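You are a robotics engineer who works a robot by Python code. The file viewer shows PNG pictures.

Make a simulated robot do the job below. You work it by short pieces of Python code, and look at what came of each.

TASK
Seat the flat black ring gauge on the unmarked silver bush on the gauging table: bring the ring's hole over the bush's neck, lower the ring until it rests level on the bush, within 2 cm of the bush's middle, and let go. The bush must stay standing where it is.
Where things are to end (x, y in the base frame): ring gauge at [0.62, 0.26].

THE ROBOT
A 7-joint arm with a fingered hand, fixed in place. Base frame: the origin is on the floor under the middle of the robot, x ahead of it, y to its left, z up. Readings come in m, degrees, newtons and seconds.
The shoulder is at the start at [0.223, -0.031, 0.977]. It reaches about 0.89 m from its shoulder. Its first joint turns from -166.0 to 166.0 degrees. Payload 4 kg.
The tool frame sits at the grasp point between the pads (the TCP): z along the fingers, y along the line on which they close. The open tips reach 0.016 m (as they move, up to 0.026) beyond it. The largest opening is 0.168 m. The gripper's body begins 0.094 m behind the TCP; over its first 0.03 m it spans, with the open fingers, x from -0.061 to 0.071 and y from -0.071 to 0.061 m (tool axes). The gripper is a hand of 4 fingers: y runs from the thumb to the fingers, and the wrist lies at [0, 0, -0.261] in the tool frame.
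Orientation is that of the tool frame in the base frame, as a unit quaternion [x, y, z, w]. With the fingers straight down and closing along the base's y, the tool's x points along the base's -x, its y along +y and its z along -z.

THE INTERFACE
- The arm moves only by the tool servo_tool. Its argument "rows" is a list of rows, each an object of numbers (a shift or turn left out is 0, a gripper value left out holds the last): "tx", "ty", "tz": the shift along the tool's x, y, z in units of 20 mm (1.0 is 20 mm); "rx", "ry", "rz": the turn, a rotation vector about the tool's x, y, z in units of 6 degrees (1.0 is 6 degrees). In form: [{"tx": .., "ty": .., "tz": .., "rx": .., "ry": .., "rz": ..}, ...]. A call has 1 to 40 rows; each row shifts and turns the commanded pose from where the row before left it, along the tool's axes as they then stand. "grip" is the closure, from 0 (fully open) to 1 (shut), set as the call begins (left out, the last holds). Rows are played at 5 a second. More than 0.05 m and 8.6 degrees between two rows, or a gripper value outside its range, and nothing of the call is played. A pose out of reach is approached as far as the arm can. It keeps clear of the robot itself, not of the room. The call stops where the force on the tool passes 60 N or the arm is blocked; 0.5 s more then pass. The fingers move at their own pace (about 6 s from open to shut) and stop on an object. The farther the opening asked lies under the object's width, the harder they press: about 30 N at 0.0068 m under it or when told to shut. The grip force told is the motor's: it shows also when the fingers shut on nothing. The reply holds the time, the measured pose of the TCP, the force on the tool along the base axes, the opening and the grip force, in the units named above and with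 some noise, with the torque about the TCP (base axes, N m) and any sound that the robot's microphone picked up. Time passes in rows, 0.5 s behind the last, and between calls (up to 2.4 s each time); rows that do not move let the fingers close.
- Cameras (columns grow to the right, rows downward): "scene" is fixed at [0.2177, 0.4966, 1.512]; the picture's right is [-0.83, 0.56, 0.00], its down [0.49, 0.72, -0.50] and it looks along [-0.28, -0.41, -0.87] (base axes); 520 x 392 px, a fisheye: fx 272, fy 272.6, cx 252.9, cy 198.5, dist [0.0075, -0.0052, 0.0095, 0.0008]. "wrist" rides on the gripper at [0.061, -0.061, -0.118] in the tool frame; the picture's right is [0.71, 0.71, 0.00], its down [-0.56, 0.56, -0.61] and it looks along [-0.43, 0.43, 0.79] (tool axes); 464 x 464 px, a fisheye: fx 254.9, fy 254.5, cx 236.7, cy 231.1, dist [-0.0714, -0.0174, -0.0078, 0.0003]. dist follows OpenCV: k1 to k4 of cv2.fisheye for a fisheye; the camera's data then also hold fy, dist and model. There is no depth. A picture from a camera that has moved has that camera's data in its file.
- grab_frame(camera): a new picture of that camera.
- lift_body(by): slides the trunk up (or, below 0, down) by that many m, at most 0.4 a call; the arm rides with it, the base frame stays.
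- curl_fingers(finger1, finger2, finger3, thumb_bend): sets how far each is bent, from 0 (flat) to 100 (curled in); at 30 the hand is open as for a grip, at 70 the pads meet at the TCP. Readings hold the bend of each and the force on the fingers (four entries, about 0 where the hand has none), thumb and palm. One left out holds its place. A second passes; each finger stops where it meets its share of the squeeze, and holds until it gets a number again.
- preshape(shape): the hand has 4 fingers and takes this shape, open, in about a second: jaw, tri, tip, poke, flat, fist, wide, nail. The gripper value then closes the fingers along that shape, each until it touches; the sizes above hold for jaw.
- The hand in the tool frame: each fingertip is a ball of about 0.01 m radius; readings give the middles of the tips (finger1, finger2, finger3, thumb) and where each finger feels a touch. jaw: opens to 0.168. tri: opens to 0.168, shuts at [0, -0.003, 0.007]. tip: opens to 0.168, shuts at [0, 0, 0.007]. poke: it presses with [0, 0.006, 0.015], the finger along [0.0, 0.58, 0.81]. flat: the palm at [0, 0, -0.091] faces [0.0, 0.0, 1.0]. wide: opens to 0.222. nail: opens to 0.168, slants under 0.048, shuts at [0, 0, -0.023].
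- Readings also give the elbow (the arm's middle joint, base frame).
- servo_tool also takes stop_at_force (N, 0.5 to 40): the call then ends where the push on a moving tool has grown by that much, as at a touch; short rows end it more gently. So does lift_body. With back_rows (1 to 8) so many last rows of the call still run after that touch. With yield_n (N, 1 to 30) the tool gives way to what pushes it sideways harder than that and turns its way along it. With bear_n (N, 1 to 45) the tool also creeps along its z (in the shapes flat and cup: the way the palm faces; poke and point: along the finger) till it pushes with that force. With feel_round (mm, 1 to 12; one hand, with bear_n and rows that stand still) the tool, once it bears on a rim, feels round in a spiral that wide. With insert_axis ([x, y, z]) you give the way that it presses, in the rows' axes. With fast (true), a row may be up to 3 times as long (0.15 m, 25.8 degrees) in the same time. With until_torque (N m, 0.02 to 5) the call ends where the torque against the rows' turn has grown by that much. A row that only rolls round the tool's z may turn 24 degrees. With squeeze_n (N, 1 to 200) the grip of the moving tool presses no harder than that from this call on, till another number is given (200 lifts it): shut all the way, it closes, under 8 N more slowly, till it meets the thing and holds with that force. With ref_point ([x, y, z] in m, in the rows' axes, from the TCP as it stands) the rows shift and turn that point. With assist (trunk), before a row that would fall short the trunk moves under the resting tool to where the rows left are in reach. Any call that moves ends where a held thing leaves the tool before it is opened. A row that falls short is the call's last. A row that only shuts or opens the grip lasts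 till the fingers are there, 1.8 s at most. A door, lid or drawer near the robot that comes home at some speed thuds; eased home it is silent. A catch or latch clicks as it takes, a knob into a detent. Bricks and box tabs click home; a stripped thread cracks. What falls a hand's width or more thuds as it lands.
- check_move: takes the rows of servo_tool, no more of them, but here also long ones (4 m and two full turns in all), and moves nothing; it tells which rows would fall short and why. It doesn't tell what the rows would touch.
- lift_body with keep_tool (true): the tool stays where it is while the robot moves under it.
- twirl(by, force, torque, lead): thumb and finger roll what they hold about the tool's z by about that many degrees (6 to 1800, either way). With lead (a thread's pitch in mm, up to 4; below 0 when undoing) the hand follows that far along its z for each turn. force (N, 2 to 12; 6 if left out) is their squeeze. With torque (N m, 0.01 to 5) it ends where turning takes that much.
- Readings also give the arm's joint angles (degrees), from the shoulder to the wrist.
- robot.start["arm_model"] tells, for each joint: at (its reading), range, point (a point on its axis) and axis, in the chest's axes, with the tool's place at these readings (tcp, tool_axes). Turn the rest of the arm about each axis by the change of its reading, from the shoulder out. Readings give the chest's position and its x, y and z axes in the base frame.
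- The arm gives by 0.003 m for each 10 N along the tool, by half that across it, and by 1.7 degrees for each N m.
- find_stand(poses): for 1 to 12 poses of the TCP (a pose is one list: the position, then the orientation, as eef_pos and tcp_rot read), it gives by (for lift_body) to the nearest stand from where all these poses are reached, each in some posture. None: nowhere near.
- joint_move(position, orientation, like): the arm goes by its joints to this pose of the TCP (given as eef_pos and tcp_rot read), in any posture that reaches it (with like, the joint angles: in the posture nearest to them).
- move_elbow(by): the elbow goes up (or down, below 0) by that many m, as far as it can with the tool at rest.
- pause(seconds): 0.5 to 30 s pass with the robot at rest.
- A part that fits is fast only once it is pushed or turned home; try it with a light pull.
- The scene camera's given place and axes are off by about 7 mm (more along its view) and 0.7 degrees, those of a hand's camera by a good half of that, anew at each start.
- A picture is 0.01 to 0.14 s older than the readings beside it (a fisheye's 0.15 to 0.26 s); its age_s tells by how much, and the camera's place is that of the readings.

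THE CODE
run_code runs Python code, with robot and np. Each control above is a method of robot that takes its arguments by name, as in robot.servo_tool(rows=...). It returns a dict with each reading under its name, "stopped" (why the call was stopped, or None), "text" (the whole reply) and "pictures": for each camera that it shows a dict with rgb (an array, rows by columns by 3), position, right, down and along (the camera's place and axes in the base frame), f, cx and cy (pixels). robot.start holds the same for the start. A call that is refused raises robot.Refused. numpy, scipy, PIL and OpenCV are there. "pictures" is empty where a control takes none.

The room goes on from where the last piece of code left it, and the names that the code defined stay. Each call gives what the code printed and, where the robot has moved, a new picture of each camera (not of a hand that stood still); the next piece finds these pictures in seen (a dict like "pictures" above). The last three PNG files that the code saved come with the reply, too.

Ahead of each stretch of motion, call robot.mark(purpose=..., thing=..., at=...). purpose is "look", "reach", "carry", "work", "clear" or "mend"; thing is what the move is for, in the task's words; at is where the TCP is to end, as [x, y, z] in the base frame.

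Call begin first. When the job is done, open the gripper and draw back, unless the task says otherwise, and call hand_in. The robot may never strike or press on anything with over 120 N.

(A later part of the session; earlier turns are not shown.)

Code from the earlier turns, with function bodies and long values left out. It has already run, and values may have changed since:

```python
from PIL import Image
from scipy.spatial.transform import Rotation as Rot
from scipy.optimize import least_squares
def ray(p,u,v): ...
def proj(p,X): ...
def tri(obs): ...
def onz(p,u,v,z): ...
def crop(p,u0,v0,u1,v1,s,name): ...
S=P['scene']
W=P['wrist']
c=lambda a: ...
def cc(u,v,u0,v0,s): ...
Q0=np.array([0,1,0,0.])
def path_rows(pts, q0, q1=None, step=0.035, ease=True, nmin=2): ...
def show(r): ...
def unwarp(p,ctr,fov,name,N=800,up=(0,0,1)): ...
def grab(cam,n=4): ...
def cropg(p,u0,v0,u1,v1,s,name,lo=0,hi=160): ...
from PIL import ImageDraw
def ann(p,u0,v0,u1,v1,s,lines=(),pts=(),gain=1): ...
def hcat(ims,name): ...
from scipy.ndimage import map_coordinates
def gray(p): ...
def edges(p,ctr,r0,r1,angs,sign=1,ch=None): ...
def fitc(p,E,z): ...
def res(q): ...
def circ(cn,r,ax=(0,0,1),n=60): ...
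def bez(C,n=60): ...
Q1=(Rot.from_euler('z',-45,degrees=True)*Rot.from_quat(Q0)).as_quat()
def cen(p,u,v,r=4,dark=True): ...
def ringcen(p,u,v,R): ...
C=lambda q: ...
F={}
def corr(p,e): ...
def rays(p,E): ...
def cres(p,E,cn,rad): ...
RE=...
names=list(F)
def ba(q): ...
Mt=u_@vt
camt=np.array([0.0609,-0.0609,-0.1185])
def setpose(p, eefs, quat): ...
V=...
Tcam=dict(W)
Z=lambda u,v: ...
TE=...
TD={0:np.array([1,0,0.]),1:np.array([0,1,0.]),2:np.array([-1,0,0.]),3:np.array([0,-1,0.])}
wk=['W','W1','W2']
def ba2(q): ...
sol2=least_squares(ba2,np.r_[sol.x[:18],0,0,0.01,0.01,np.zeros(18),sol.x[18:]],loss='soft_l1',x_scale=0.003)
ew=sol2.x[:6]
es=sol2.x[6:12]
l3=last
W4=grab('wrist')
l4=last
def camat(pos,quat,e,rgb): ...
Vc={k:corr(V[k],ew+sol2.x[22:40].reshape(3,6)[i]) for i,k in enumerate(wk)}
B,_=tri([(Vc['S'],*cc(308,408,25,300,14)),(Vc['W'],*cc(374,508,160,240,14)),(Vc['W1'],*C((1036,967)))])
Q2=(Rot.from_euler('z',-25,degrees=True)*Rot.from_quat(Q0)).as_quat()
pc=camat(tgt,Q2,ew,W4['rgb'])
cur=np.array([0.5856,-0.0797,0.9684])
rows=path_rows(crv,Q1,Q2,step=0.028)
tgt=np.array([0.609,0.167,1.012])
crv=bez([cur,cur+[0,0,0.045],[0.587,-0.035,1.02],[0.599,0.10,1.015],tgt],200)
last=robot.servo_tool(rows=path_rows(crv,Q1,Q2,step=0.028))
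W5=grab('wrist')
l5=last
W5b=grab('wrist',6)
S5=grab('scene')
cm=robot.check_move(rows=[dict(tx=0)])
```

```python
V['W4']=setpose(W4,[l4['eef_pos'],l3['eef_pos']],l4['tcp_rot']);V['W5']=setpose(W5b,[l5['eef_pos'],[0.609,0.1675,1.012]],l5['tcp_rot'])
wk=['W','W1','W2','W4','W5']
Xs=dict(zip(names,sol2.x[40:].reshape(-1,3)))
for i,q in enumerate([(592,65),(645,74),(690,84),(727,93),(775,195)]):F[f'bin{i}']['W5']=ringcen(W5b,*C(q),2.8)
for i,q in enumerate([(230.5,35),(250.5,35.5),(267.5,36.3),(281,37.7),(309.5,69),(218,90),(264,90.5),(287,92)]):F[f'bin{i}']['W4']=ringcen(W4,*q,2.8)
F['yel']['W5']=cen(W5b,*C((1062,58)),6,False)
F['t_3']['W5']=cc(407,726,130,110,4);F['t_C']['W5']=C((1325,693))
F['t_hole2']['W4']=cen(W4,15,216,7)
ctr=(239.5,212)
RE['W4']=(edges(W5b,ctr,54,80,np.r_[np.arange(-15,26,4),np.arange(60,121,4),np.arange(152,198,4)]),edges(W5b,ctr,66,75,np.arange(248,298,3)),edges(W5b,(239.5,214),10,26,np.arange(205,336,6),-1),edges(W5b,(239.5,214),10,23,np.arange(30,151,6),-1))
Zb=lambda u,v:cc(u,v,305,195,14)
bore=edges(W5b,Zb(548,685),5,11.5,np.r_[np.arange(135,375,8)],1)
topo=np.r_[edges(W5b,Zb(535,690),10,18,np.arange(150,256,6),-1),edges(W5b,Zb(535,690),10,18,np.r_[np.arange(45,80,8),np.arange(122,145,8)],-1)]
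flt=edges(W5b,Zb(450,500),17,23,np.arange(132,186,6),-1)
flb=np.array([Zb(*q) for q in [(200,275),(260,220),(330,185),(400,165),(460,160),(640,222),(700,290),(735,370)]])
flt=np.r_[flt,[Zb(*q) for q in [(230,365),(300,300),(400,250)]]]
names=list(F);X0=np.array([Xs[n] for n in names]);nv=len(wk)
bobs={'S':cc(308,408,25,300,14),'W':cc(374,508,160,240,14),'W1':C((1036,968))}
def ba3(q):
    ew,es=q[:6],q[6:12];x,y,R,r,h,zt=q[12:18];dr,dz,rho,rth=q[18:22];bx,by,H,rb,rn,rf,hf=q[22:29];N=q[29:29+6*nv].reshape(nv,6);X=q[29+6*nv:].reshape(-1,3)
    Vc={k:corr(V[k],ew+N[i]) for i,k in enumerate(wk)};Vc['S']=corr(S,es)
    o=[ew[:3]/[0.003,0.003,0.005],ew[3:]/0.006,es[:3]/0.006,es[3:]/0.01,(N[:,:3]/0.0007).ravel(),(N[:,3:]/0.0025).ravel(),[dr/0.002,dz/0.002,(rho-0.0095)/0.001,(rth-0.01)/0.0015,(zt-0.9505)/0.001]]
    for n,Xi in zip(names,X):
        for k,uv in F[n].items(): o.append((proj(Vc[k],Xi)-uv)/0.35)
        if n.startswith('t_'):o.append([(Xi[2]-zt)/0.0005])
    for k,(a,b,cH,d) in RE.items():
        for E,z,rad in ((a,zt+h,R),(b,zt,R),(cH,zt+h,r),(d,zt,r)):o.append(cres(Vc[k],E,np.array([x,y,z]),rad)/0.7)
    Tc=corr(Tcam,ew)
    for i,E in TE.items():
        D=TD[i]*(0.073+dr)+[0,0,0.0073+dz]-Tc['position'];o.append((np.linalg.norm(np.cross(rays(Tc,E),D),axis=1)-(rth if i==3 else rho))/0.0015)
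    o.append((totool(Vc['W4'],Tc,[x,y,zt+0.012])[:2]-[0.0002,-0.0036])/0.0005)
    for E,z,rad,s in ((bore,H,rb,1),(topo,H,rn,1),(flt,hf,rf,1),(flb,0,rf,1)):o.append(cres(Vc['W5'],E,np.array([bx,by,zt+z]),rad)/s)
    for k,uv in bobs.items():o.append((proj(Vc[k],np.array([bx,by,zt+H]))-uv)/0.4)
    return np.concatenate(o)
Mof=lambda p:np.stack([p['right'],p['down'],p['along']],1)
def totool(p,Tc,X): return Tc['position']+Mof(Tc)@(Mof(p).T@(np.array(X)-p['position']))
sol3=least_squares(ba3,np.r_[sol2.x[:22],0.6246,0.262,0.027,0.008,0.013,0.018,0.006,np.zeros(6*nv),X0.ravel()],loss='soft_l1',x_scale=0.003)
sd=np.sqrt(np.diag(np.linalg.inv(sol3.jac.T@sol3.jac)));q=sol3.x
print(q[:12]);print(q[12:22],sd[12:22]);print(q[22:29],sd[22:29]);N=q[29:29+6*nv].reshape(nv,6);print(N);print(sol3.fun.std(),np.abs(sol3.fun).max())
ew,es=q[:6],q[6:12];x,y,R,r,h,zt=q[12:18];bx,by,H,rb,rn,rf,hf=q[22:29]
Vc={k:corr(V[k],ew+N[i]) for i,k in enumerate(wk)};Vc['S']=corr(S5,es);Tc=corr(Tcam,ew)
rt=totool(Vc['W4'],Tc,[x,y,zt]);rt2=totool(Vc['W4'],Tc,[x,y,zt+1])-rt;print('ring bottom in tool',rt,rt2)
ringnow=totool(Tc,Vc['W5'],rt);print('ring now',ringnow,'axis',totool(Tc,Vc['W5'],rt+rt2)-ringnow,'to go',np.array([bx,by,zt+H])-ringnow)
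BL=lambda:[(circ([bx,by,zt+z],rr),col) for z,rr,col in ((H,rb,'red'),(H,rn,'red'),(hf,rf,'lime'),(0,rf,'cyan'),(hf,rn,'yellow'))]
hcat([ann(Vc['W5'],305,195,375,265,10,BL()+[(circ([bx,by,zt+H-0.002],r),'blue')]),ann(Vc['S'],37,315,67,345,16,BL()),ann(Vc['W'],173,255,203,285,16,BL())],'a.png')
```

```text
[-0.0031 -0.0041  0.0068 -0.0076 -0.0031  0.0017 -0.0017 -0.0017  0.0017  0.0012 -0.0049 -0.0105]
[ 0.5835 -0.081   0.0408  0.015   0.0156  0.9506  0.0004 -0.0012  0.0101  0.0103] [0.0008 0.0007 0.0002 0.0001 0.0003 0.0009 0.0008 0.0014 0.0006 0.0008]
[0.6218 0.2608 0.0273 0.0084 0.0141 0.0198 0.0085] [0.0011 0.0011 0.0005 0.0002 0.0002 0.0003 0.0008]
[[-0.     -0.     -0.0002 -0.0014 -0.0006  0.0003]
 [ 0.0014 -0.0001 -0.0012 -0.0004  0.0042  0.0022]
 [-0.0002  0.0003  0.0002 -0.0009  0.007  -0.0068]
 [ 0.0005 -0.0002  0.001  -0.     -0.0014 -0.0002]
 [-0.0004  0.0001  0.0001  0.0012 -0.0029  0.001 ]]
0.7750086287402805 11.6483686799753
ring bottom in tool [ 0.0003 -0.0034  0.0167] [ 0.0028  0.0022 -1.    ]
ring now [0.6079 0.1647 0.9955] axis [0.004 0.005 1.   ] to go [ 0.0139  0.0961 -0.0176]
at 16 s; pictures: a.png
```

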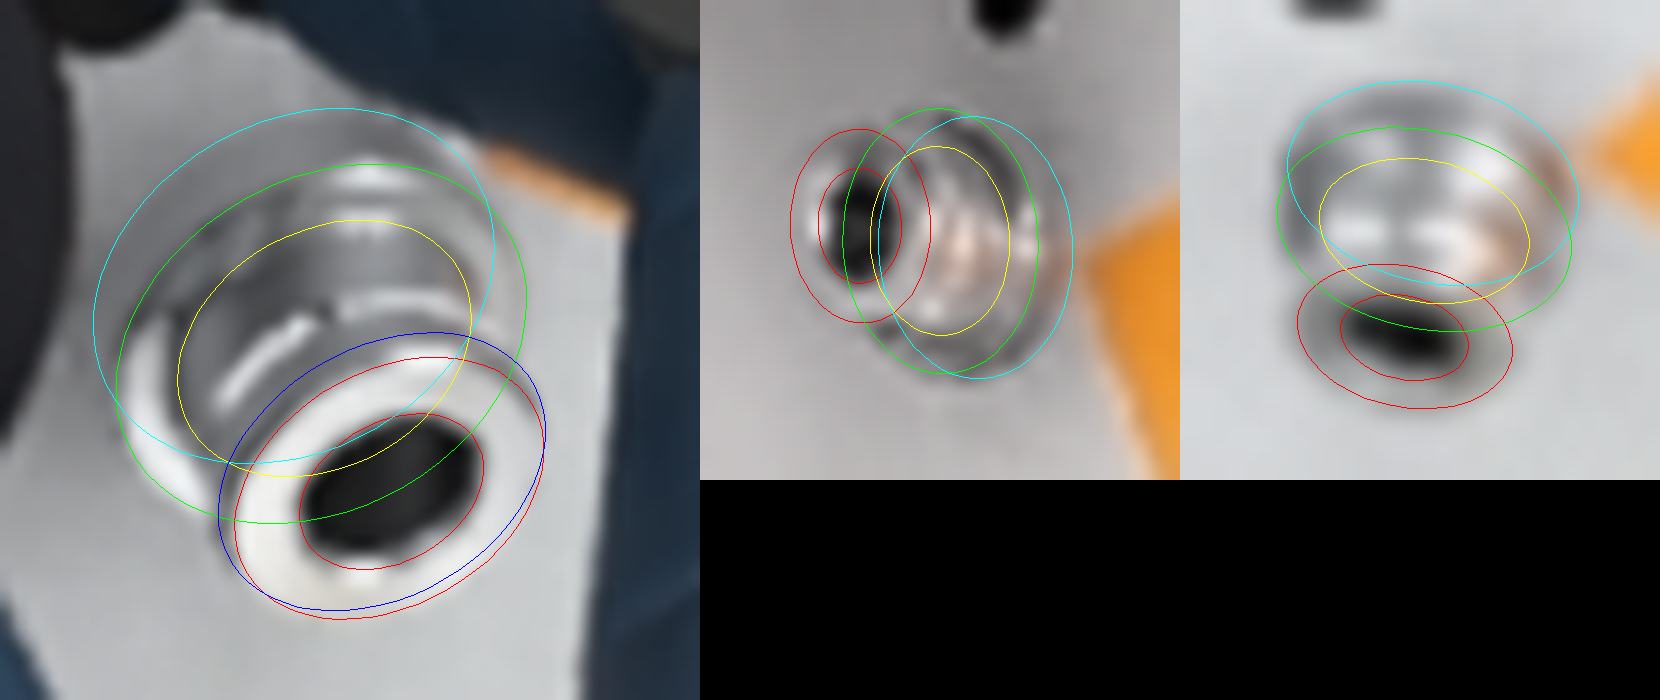

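```python
for n,Xi in zip(names,q[29+6*nv:].reshape(-1,3)):
    for k,uv in F[n].items():
        e=proj(Vc[k],Xi)-uv
        if np.abs(e).max()>0.7:print(n,k,e)
cur=np.array([0.6095,0.1685,1.0124])
d=np.array([bx,by,zt+H+0.004])-ringnow
tgt=cur+d;print(tgt)
Q5=Rot.from_quat(l5['tcp_rot']).as_quat()
crv=bez([cur,cur+[d[0]*.6,d[1]*.6,0],tgt+[0,0,0.012],tgt],100)
robot.mark(purpose='carry',thing='ring gauge',at=tgt.tolist())
last=robot.servo_tool(rows=path_rows(crv,Q2,step=0.018))
print(last['text'])
W6=grab('wrist',6);l6=last;S6=grab('scene')
ann(W6,200,185,280,260,12).save('a.png');crop(S6,0,270,100,380,9,'b.png')
```

```text
t_c1 W [-0.2194 -0.8576]
[0.6234 0.2646 0.9988]
time_s: 19.1
eef_pos: [0.6231, 0.2642, 0.999]
tcp_rot: [0.215, 0.977, 0.0, 0.0]
force: [-0.6, 0.1, -6.5]
wrist_torque: [0.0, -0.01, 0.0]
grip_width: 0.0782
finger_force: 28.0
shape: jaw
bend: [52.0, 54.0, 53.0, 50.0]
finger forces: [25.8, 24.5, 25.7, 0.0, 26.4, 0.0]
fingertips: [[0.0469, -0.0003, 0.0059], [0.0001, 0.043, 0.0072], [-0.0466, 0.0005, 0.0058], [-0.0002, -0.0502, 0.006]]
touch: [[0.0404, 0.0001, 0.0054], [0.0004, 0.0376, 0.0071], [-0.0399, -0.0006, 0.0066], [-0.0008, -0.0436, 0.0057]]
joint angles: [-4.0, -28.7, 35.5, 59.7, 0.9, 84.7, -33.3]
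elbow: [0.3798, 0.1049, 1.2508]
joints allow a turn about the tool's z of: [210.0, -180.0]
trunk travel left (down, up): [-0.541, 0.049]
chest position: [0.0009, 0.0003, 1.0567]
chest axes: [[1.0, 0.0, -0.0005], [0.0, 1.0, -0.0003], [0.0005, 0.0003, 1.0]]
at 19 s; pictures: scene, wrist, a.png, b.png
```

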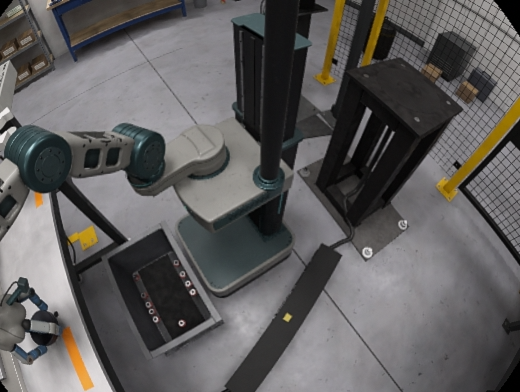

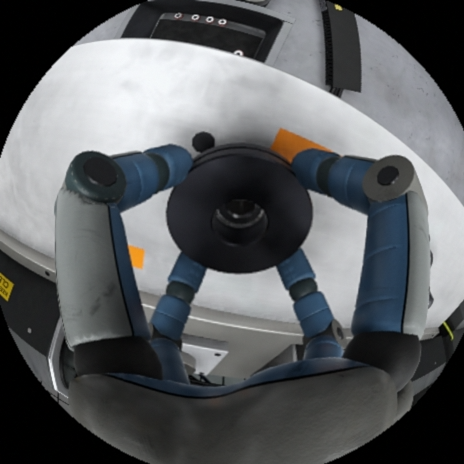

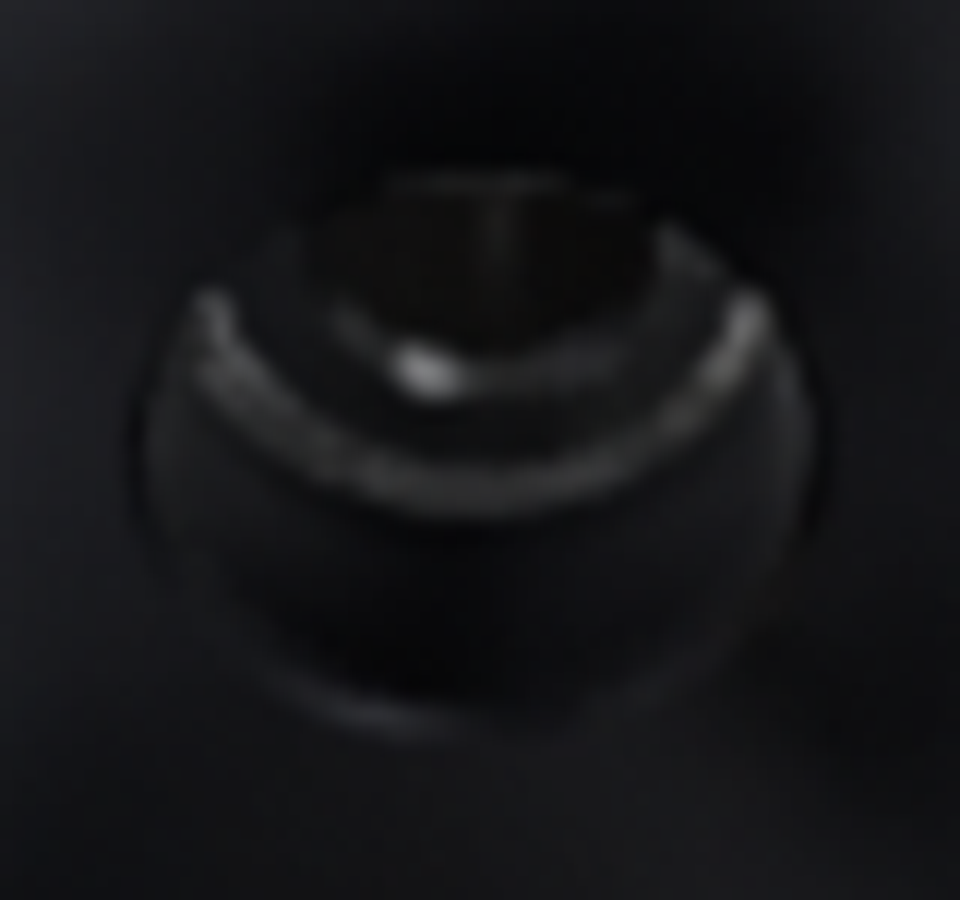

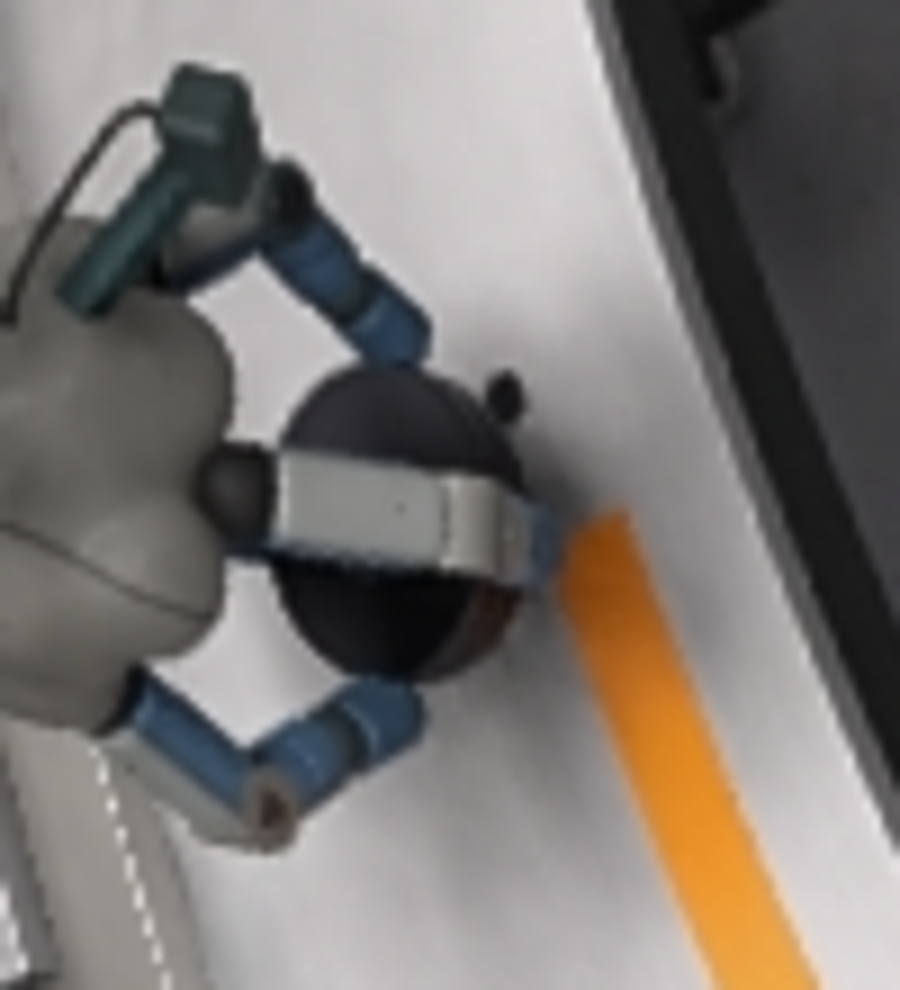

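```python
W6=grab('wrist',16)
V6=corr(setpose(W6,[l6['eef_pos'],tgt],l6['tcp_rot']),ew)
Xs=dict(zip(names,q[29+6*nv:].reshape(-1,3)))
ob={}
for i in range(4): ob[f'bin{i}']=ringcen(W6,*ringcen(W6,*proj(V6,Xs[f'bin{i}']),2.6),2.6)
ob['yel']=cen(W6,338,7,5,False);ob['t_hole']=cen(W6,203.5,141.5,13)
for n,uv in ob.items():print(n,np.round(uv,1),proj(V6,Xs[n])-uv)
ringnow=totool(Tc,V6,rt);print(ringnow,np.array([bx,by,zt+H])-ringnow)
RL=[(circ(ringnow+[0,0,z],r),'white') for z in (0,h)]
hcat([ann(V6,205,190,275,255,12,gain=3.5),ann(V6,205,190,275,255,12,BL()[:2]+RL,gain=3.5)],'a.png')
ann(V6,110,110,350,290,5,pts=[(Xs[n],'red') for n in ('t_hole','t_A','t_B','t_2','t_3')]).save('b.png')
```

```text
bin0 [177.5  15.3] [-0.5 -0.4]
bin1 [194.7  16.7] [-0.4 -0.1]
bin2 [209.3  19. ] [-0.7 -0.3]
bin3 [221.9  21.4] [-0.5 -0.2]
yel [337.9   7.1] [-0.3907 -0.3029]
t_hole [204.1 143.8] [-3.4535 -3.3644]
[0.6221 0.262  0.9828] [-0.0003 -0.0012 -0.0049]
at 19 s; pictures: a.png, b.png
```

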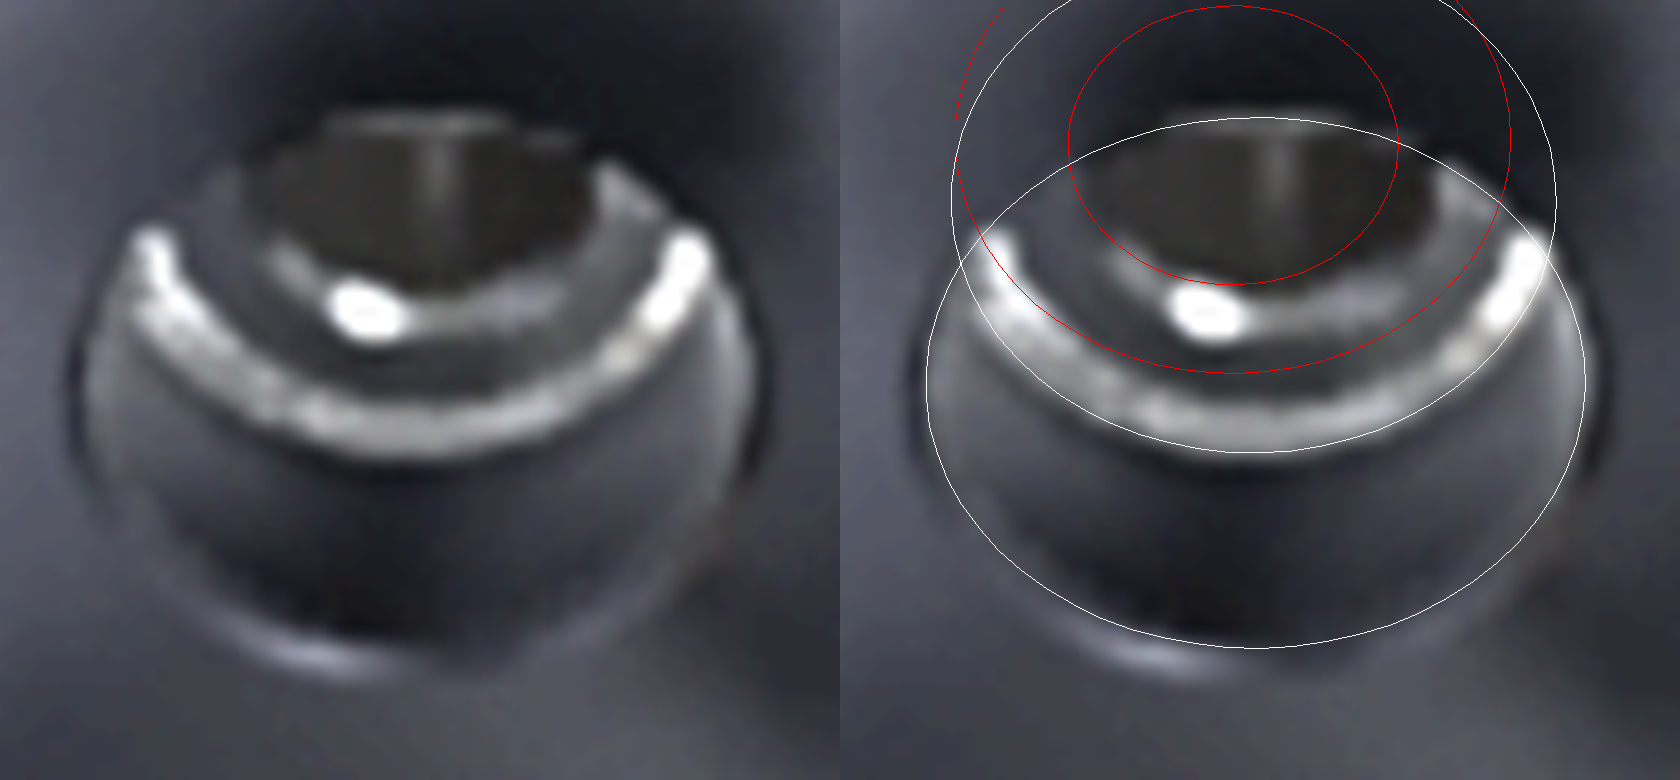

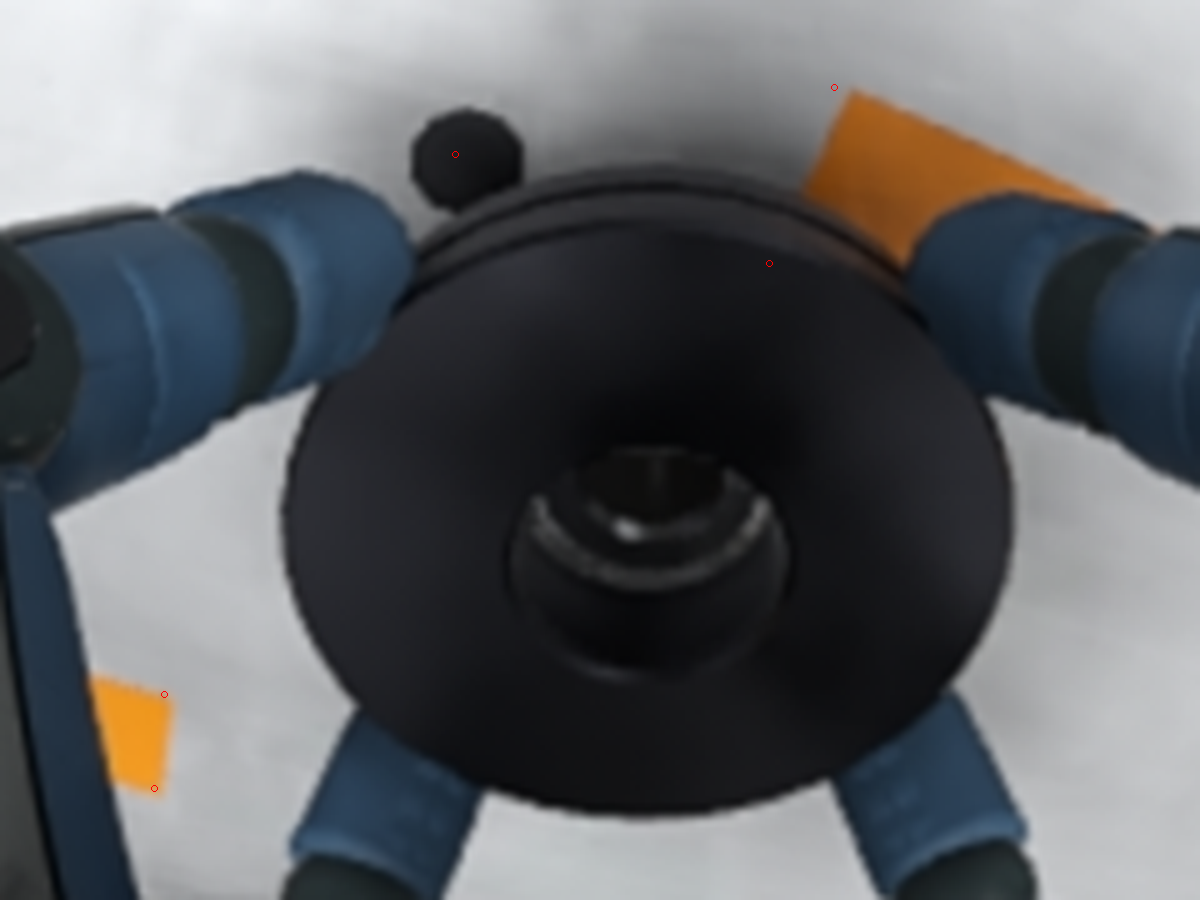

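```python
V['W6']=setpose(W6,[l6['eef_pos'],tgt],l6['tcp_rot'])
Eh=edges(W6,(203,141.3),7,14,np.arange(120,385,8));hc=fitc(V6,Eh,zt)[0];print('hole',hc)
ob['t_hole']=tuple(proj(V6,np.array([hc[0],hc[1],zt])));ob['t_A']=cc(853,88,110,110,5);ob['t_2']=cc(176,704,110,110,5);ob['t_3']=cc(164,799,110,110,5)
for n,uv in ob.items():F[n]['W6']=uv
Eh5=edges(W5b,(315,192),5,12,np.arange(30,112,8))
Z6=lambda u,v:cc(u,v,205,190,12)
top6=edges(W6,Z6(420,170),16.5,22.5,np.arange(30,156,5),1)
bore6=np.array([Z6(243,185),Z6(598,180)])
wk=['W','W1','W2','W4','W5','W6'];q0=np.r_[q[:29+6*nv],np.zeros(6),q[29+6*nv:]];nv=6
def ba4(q):
    o=[ba3(q)];N=q[29:29+6*nv].reshape(nv,6);v6=corr(V['W6'],q[:6]+N[5]);v5=corr(V['W5'],q[:6]+N[4]);zt=q[17];bx,by,H,rb,rn,rf,hf=q[22:29]
    o.append(cres(v6,top6,np.array([bx,by,zt+H]),rn)/0.7)
    o.append([np.diff(cres(v6,bore6,np.array([bx,by,zt+H]),rb))[0]/0.7])
    o.append(cres(v5,Eh5,q[29+6*nv:].reshape(-1,3)[names.index('t_hole')],hc[2])/0.7)
    return np.concatenate(o)
sol4=least_squares(ba4,q0,loss='soft_l1',x_scale=0.003);q=sol4.x
cov=np.linalg.inv(sol4.jac.T@sol4.jac)
def togo(q):
    N=q[29:29+6*nv].reshape(nv,6);Tc=corr(Tcam,q[:6]);v4=corr(V['W4'],q[:6]+N[3]);v6=corr(V['W6'],q[:6]+N[5])
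    return np.array([q[22],q[23],q[17]+q[24]])-totool(v4,v6,[q[12],q[13],q[17]])
J=np.array([(togo(q+1e-6*e)-togo(q))/1e-6 for e in np.eye(len(q))]).T
print('to go',togo(q),np.sqrt(np.diag(J@cov@J.T)));print(q[:29]);N=q[29:29+6*nv].reshape(nv,6);print(N)
ew,es=q[:6],q[6:12];x,y,R,r,h,zt=q[12:18];bx,by,H,rb,rn,rf,hf=q[22:29]
V6=corr(V['W6'],ew+N[5]);V4=corr(V['W4'],ew+N[3]);ringnow=totool(V4,V6,[x,y,zt]);print('axis',totool(V4,V6,[x,y,zt+1])-ringnow)
ann(V6,205,190,275,255,12,BL()[:2]+[(circ(ringnow+[0,0,z],r),'white') for z in (0,h)],gain=3.5).save('a.png')
```

```text
hole [0.6012 0.2294 0.0076]
to go [ 0.0007  0.0008 -0.0042] [0.0006 0.0003 0.0008]
[-0.0032 -0.0042  0.0068 -0.008  -0.003   0.0016  0.     -0.0023  0.0008  0.0004 -0.0055 -0.0111  0.5836 -0.0808  0.0408  0.0151  0.0156  0.9505
  0.0004 -0.0012  0.0101  0.0103  0.6224  0.2618  0.0273  0.0084  0.0141  0.0198  0.0085]
[[ 0.0002  0.     -0.0003 -0.0017  0.0001 -0.0001]
 [ 0.0014 -0.     -0.0012 -0.0008  0.0043  0.0021]
 [-0.0001  0.0004  0.0002 -0.001   0.0077 -0.0067]
 [ 0.0006 -0.0001  0.0011 -0.0001 -0.0008 -0.0001]
 [-0.0001  0.0007  0.0003  0.0011 -0.0018  0.0007]
 [-0.0007 -0.0009  0.0001  0.0007 -0.0017  0.0006]]
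axis [-0.0031  0.0045  1.    ]
at 19 s; pictures: a.png
```

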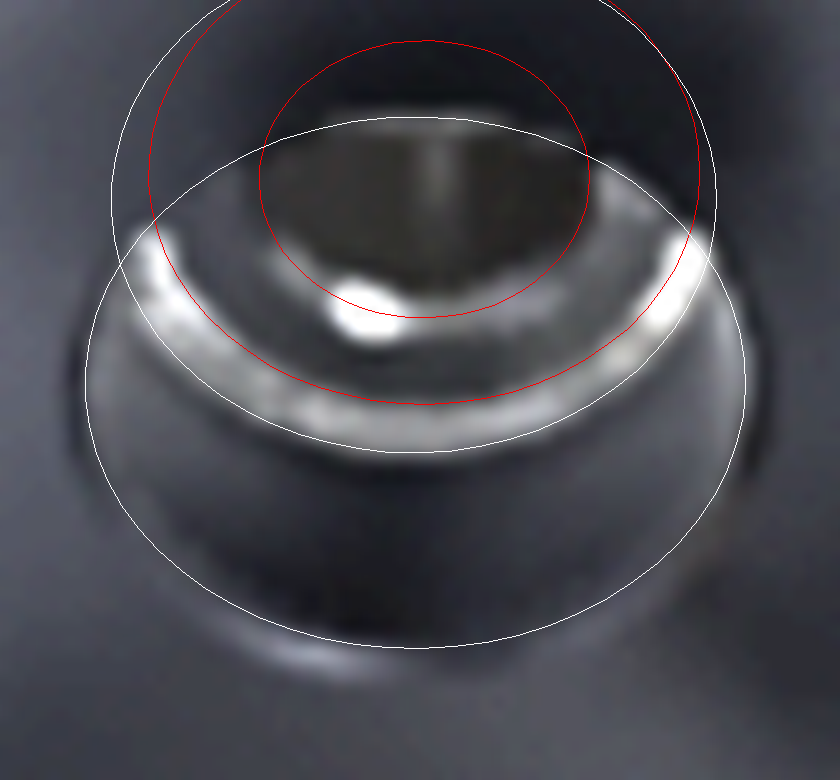

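```python
def rw(d,Q=Q2):
    v=Rot.from_quat(Q).inv().apply(d)/0.02;return dict(tx=float(v[0]),ty=float(v[1]),tz=float(v[2]))
rows=[rw([0.0006,0.0007,-0.001])]+[rw([0,0,-0.001])]*7+[rw([0,0,-0.002])]*6+[rw([0,0,-0.001])]*7
robot.mark(purpose='carry',thing='ring gauge',at=[0.6238,0.265,0.976])
last=robot.servo_tool(rows=rows,stop_at_force=4)
print(last['text'])
W7=grab('wrist',12);l7=last
hcat([ann(W7,205,190,275,255,12,gain=3),ann(W7,110,110,350,290,4)],'a.png')
```

```text
time_s: 20.9
eef_pos: [0.6257, 0.2645, 0.9958]
tcp_rot: [0.215, 0.977, 0.0, 0.0]
force: [-0.5, -0.7, -4.6]
wrist_torque: [0.02, -0.02, -0.02]
grip_width: 0.0782
finger_force: 27.3
shape: jaw
bend: [52.0, 54.0, 53.0, 50.0]
finger forces: [26.5, 24.6, 25.8, 0.0, 26.9, 0.0]
fingertips: [[0.0469, -0.0003, 0.0059], [0.0001, 0.043, 0.0072], [-0.0466, 0.0005, 0.0058], [-0.0002, -0.0502, 0.006]]
touch: [[0.0413, 0.0003, 0.0059], [0.0001, 0.0373, 0.0065], [-0.0404, 0.0, 0.0059], [0.0004, -0.0436, 0.0057]]
joint angles: [-4.0, -28.5, 35.8, 59.7, 0.4, 84.4, -33.0]
elbow: [0.3789, 0.1076, 1.2515]
joints allow a turn about the tool's z of: [210.0, -190.0]
trunk travel left (down, up): [-0.541, 0.049]
chest position: [0.0008, 0.0002, 1.0567]
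chest axes: [[1.0, 0.0, -0.0004], [0.0, 1.0, -0.0002], [0.0004, 0.0002, 1.0]]
stopped in row 6: the force on the tool changed by as much as was asked; the commanded pose now lies on the row's line, as far along as the tool got
at 21 s; pictures: scene, wrist, a.png
```

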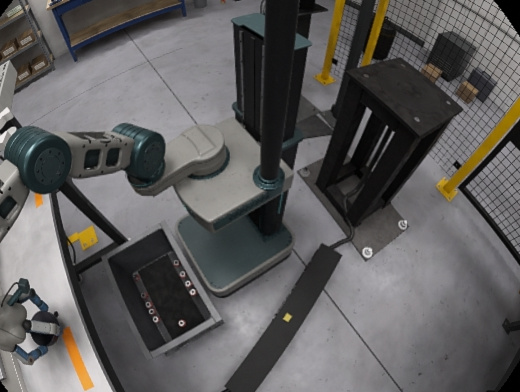

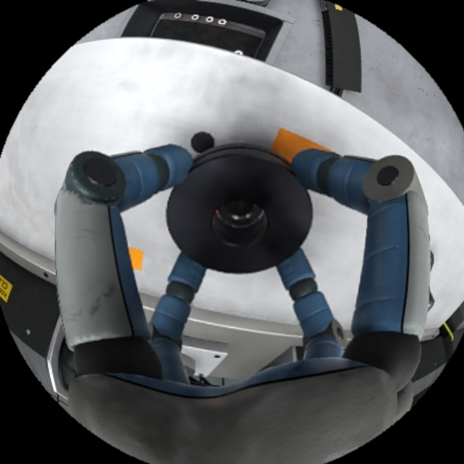

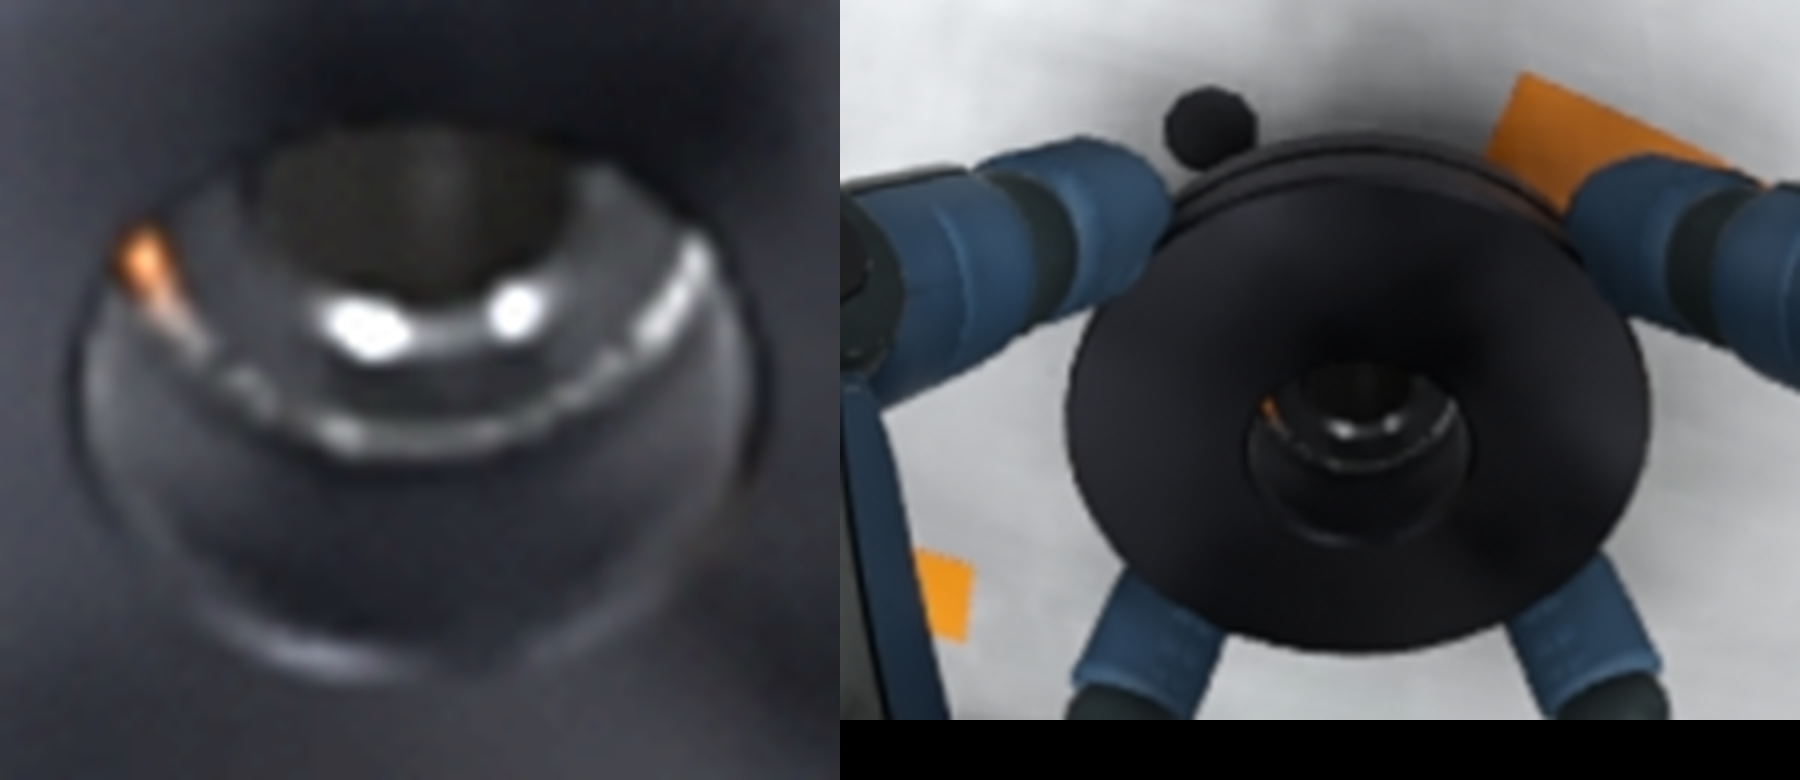

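```python
V7=dict(V6);V7['rgb']=W7['rgb']   # same camera-to-ring relation
top7=edges(W7,Z6(415,190),17,22.5,np.arange(30,156,5),1)
hb7=edges(W7,Z6(415,190),20.5,26,np.arange(35,150,5),-1)
bo7=edges(W7,Z6(412,190),10,16,np.r_[np.arange(-5,20,5),np.arange(160,186,5)],1)
zc=ringnow[2]
def fitfix(p,E,z,rad):
    s=least_squares(lambda a:cres(p,E,np.array([a[0],a[1],z]),rad),ringnow[:2],loss='soft_l1',f_scale=0.5,x_scale=0.001);return (s.x-ringnow[:2])*1000,s.fun.std()
for dz in (0,0.001):
    print(dz,'top',fitfix(V7,top7,zc+dz,rn),fitc(V7,top7,zc+dz))
print('hole bottom',fitfix(V7,hb7,zc,r),ringnow)
print('bore',bo7, proj(V7,ringnow))
# hand motion from table marks
Eh7=edges(W7,(202.2,141.3),7,14,np.arange(120,385,8));print(fitc(V6,Eh,zt),[fitc(V7,Eh7,zt+d) for d in (0.002,0.003,0.004)])
print(W7['position']-W6['position'],[np.round(np.array(ringcen(W7,*ob[f'bin{i}'],2.6))-ob[f'bin{i}'],2) for i in range(4)])
o,_=fitfix(V7,top7,zc,rn);cn=ringnow+[*(o/1000),0]
hcat([ann(V7,205,190,275,255,12,[(circ(cn,rr),'red') for rr in (rb,rn)]+[(circ(ringnow+[0,0,z],r),'white') for z in (0,h)],gain=3.5),ann(dict(V6,rgb=W5b['rgb']),205,190,275,255,12,[(circ(ringnow+[0,0,z],r),'red') for z in (0,h)],gain=2)],'a.png')
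```

```text
0 top (array([-1.1567, -0.1082]), np.float64(0.4177836333938102)) (array([0.6217, 0.2611, 0.013 ]), np.float64(0.00016))
0.001 top (array([-1.8753, -0.3752]), np.float64(0.442548616398013)) (array([0.6211, 0.2609, 0.0129]), np.float64(0.00016))
hole bottom (array([-0.0071,  0.1505]), np.float64(0.47991375256072083)) [0.6217 0.2609 0.9821]
bore [[252.5385 204.1796]
 [253.0605 205.375 ]
 [252.9307 206.6047]
 [252.0023 207.6897]
 [251.6662 208.8024]
 [224.9644 210.438 ]
 [224.2833 209.2848]
 [224.5849 207.8947]
 [224.3036 206.6498]
 [224.3492 205.375 ]
 [224.4472 204.1127]] [239.0316 207.2812]
(array([0.6005, 0.2282, 0.0076]), np.float64(0.00012)) [(array([0.6001, 0.2279, 0.0077]), np.float64(0.00011)), (array([0.5998, 0.2279, 0.0077]), np.float64(0.00011)), (array([0.5994, 0.2279, 0.0076]), np.float64(0.0001))]
[ 0.0003  0.0003 -0.0034] [array([-0.1, -0.5]), array([-0.2,  0. ]), array([-0.2, -0.1]), array([-0.2,  0. ])]
at 21 s; pictures: a.png
```

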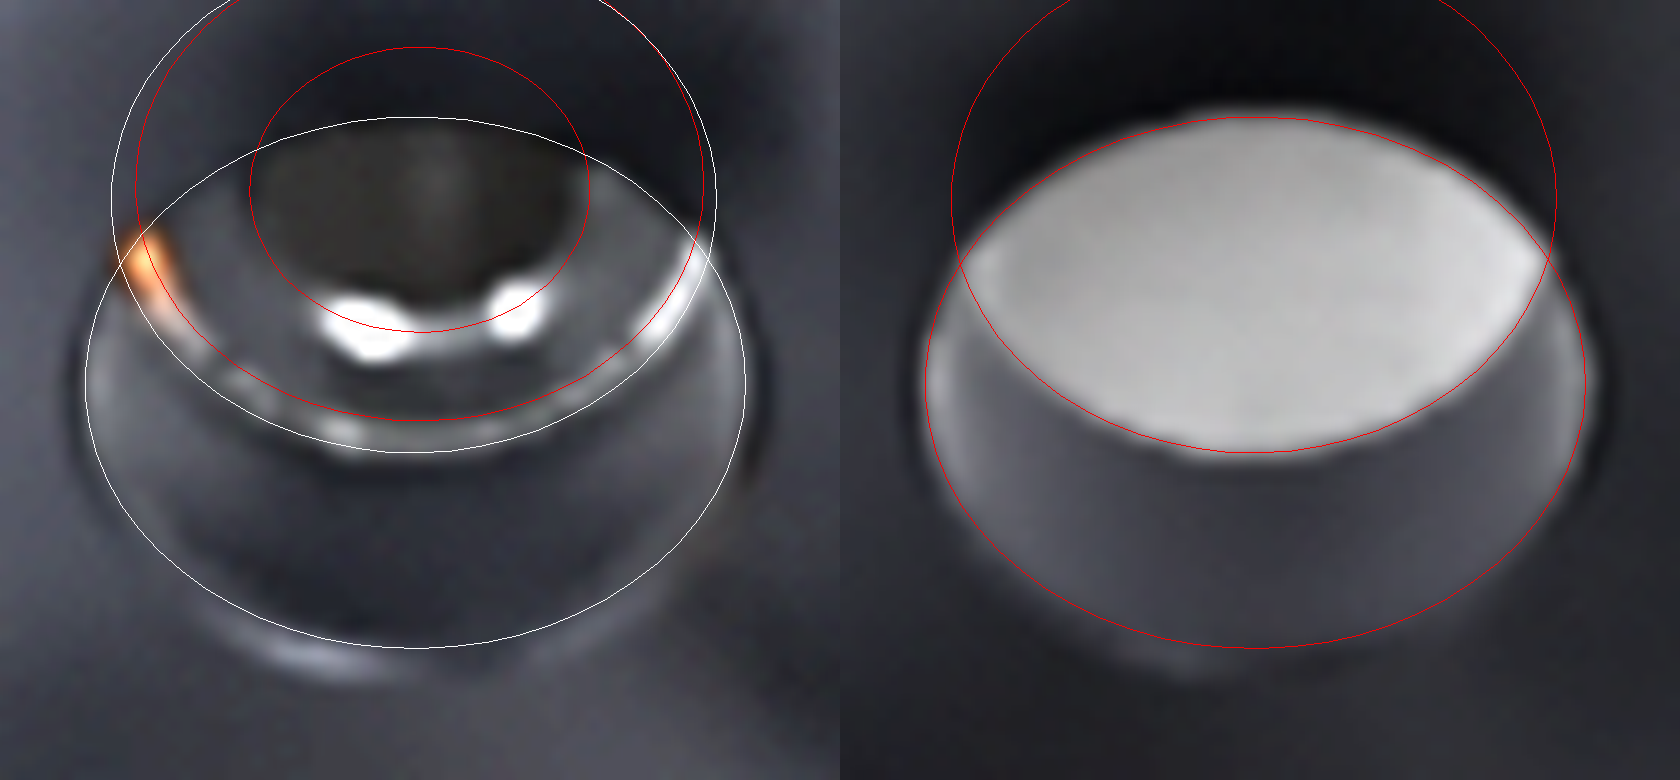

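```python
rows=[rw([-0.0003,-0.0001,0.0008]),rw([-0.0008,-0.0002,0])]+[rw([0,0,-0.0007])]*5+[rw([0,0,-0.002])]*6+[rw([0,0,-0.001])]*8
robot.mark(purpose='carry',thing='ring gauge',at=[0.623,0.2645,0.977])
last=robot.servo_tool(rows=rows,stop_at_force=6)
print(last['text'])
W8=grab('wrist',12);l8=last;V8=dict(V6,rgb=W8['rgb'])
hcat([ann(V8,205,190,275,255,12,[(circ(ringnow,rr),'red') for rr in (rb,rn)],gain=3),ann(W8,110,110,350,290,4)],'a.png')
```

```text
time_s: 23.1
eef_pos: [0.6229, 0.2636, 0.9958]
tcp_rot: [0.215, 0.977, 0.0, -0.001]
force: [-0.9, -0.4, -3.0]
wrist_torque: [0.05, 0.02, -0.01]
grip_width: 0.0783
finger_force: 27.8
shape: jaw
bend: [52.0, 54.0, 53.0, 50.0]
finger forces: [26.5, 25.5, 25.8, 0.0, 27.0, 0.1]
fingertips: [[0.0469, -0.0003, 0.0059], [0.0001, 0.043, 0.0072], [-0.0466, 0.0005, 0.0058], [-0.0002, -0.0502, 0.006]]
touch: [[0.0406, 0.0008, 0.0058], [0.0, 0.0363, 0.0074], [-0.0401, 0.0002, 0.0057], [-0.0002, -0.044, 0.007]]
joint angles: [-3.8, -28.7, 35.4, 60.3, 0.1, 84.2, -32.7]
elbow: [0.3814, 0.1084, 1.25]
joints allow a turn about the tool's z of: [210.0, -190.0]
trunk travel left (down, up): [-0.541, 0.049]
chest position: [0.0007, 0.0002, 1.0567]
chest axes: [[1.0, 0.0, -0.0003], [0.0, 1.0, -0.0002], [0.0003, 0.0002, 1.0]]
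stopped in row 8: the force on the tool changed by as much as was asked; the commanded pose now lies on the row's line, as far along as the tool got
at 23 s; pictures: scene, wrist, a.png
```

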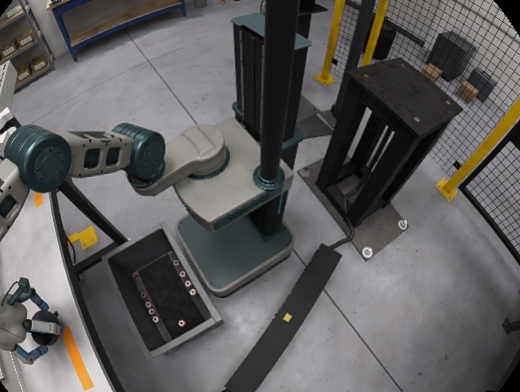

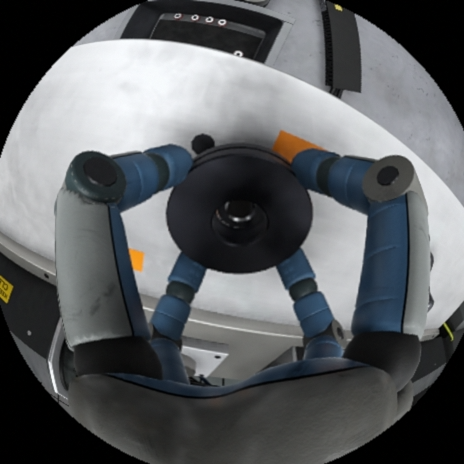

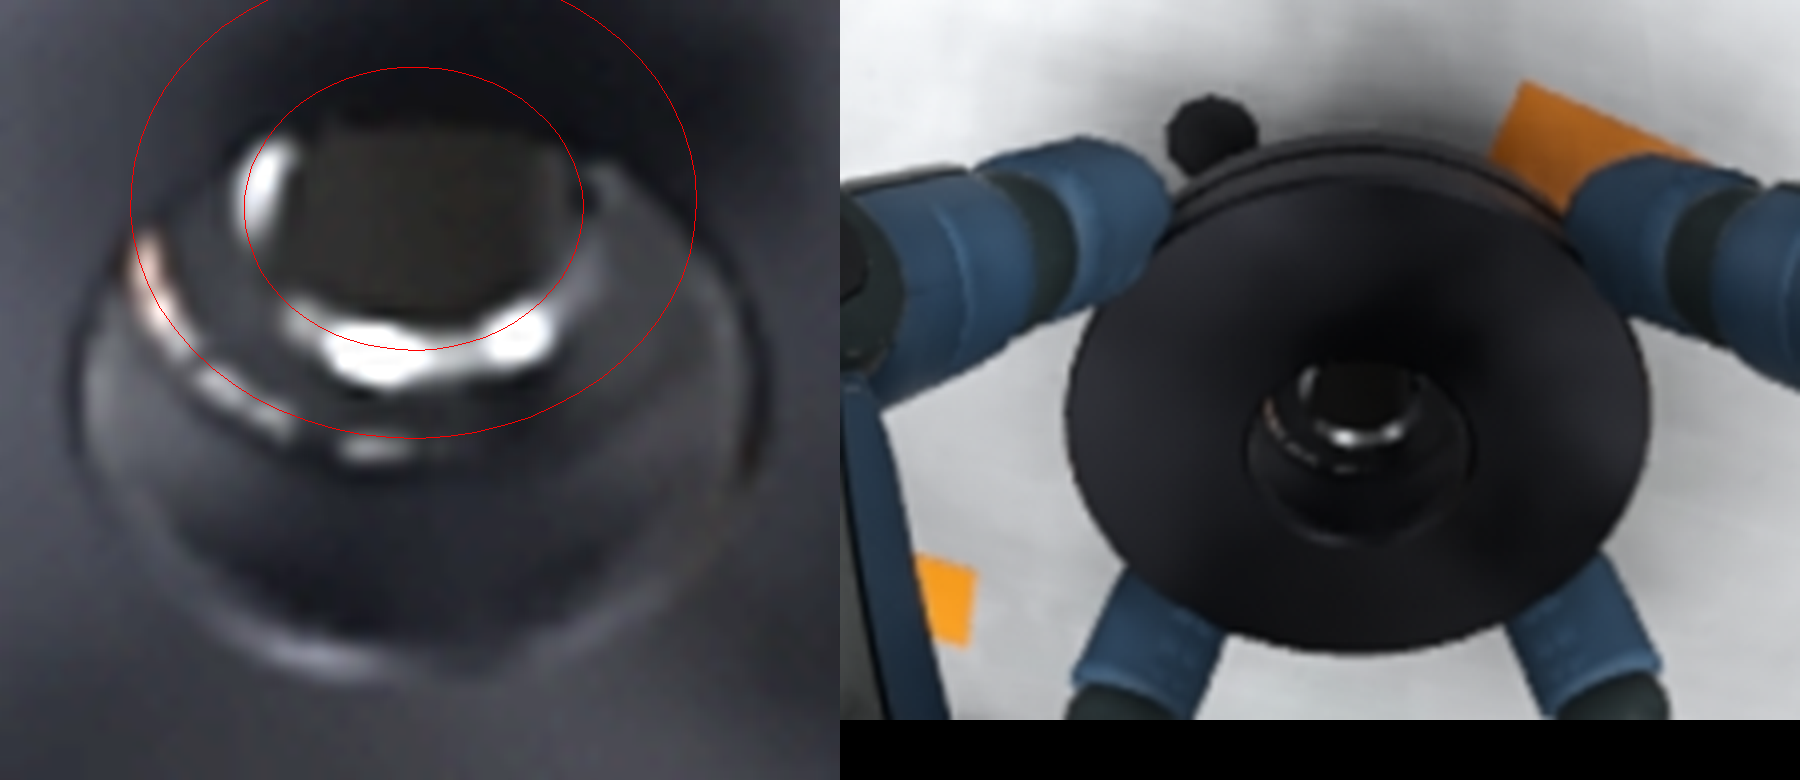

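```python
Eh8=edges(W8,(202.8,143.5),7,14,np.arange(130,375,8));print('W7',fitc(V7,Eh7,zt+0.0033),'W8',fitc(V8,Eh8,zt+0.0033))
print([np.round(np.array(ringcen(W8,*ob[f'bin{i}'],2.6))-ob[f'bin{i}'],2) for i in range(4)])
def topview(p,cn,half=0.019,N=640,gain=3,rads=(0.0084,0.0151)):
    g=np.linspace(-half,half,N);Yg,Xg=np.meshgrid(g,g)   # right=+y, down=+x
    uv=proj(p,np.stack([cn[0]+Xg,cn[1]+Yg,np.full_like(Xg,cn[2])],-1)).astype(np.float32)
    im=np.stack([map_coordinates(p['rgb'][...,k].astype(float),[uv[...,1],uv[...,0]],order=3) for k in range(3)],-1)
    im=Image.fromarray(np.clip(im*gain,0,255).astype(np.uint8));d=ImageDraw.Draw(im)
    for rr in rads:
        k=rr/half*N/2;d.ellipse([N/2-k,N/2-k,N/2+k,N/2+k],outline='red')
    return im
V5=corr(V['W5'],ew+N[4])
hcat([topview(V7,ringnow),topview(V8,ringnow)],'a.png')
hcat([topview(V5,[bx,by,zt+H],gain=1),topview(V6,[bx,by,zt+H]),topview(dict(V6,rgb=W5b['rgb']),ringnow,gain=1.8)],'b.png')
```

```text
W7 (array([0.5997, 0.2279, 0.0076]), np.float64(0.00011)) W8 (array([0.601 , 0.2286, 0.0076]), np.float64(0.00013))
[array([-0.2,  0.1]), array([-0.2,  0.2]), array([-0.4,  0. ]), array([-0.3,  0.3])]
at 23 s; pictures: a.png, b.png
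```

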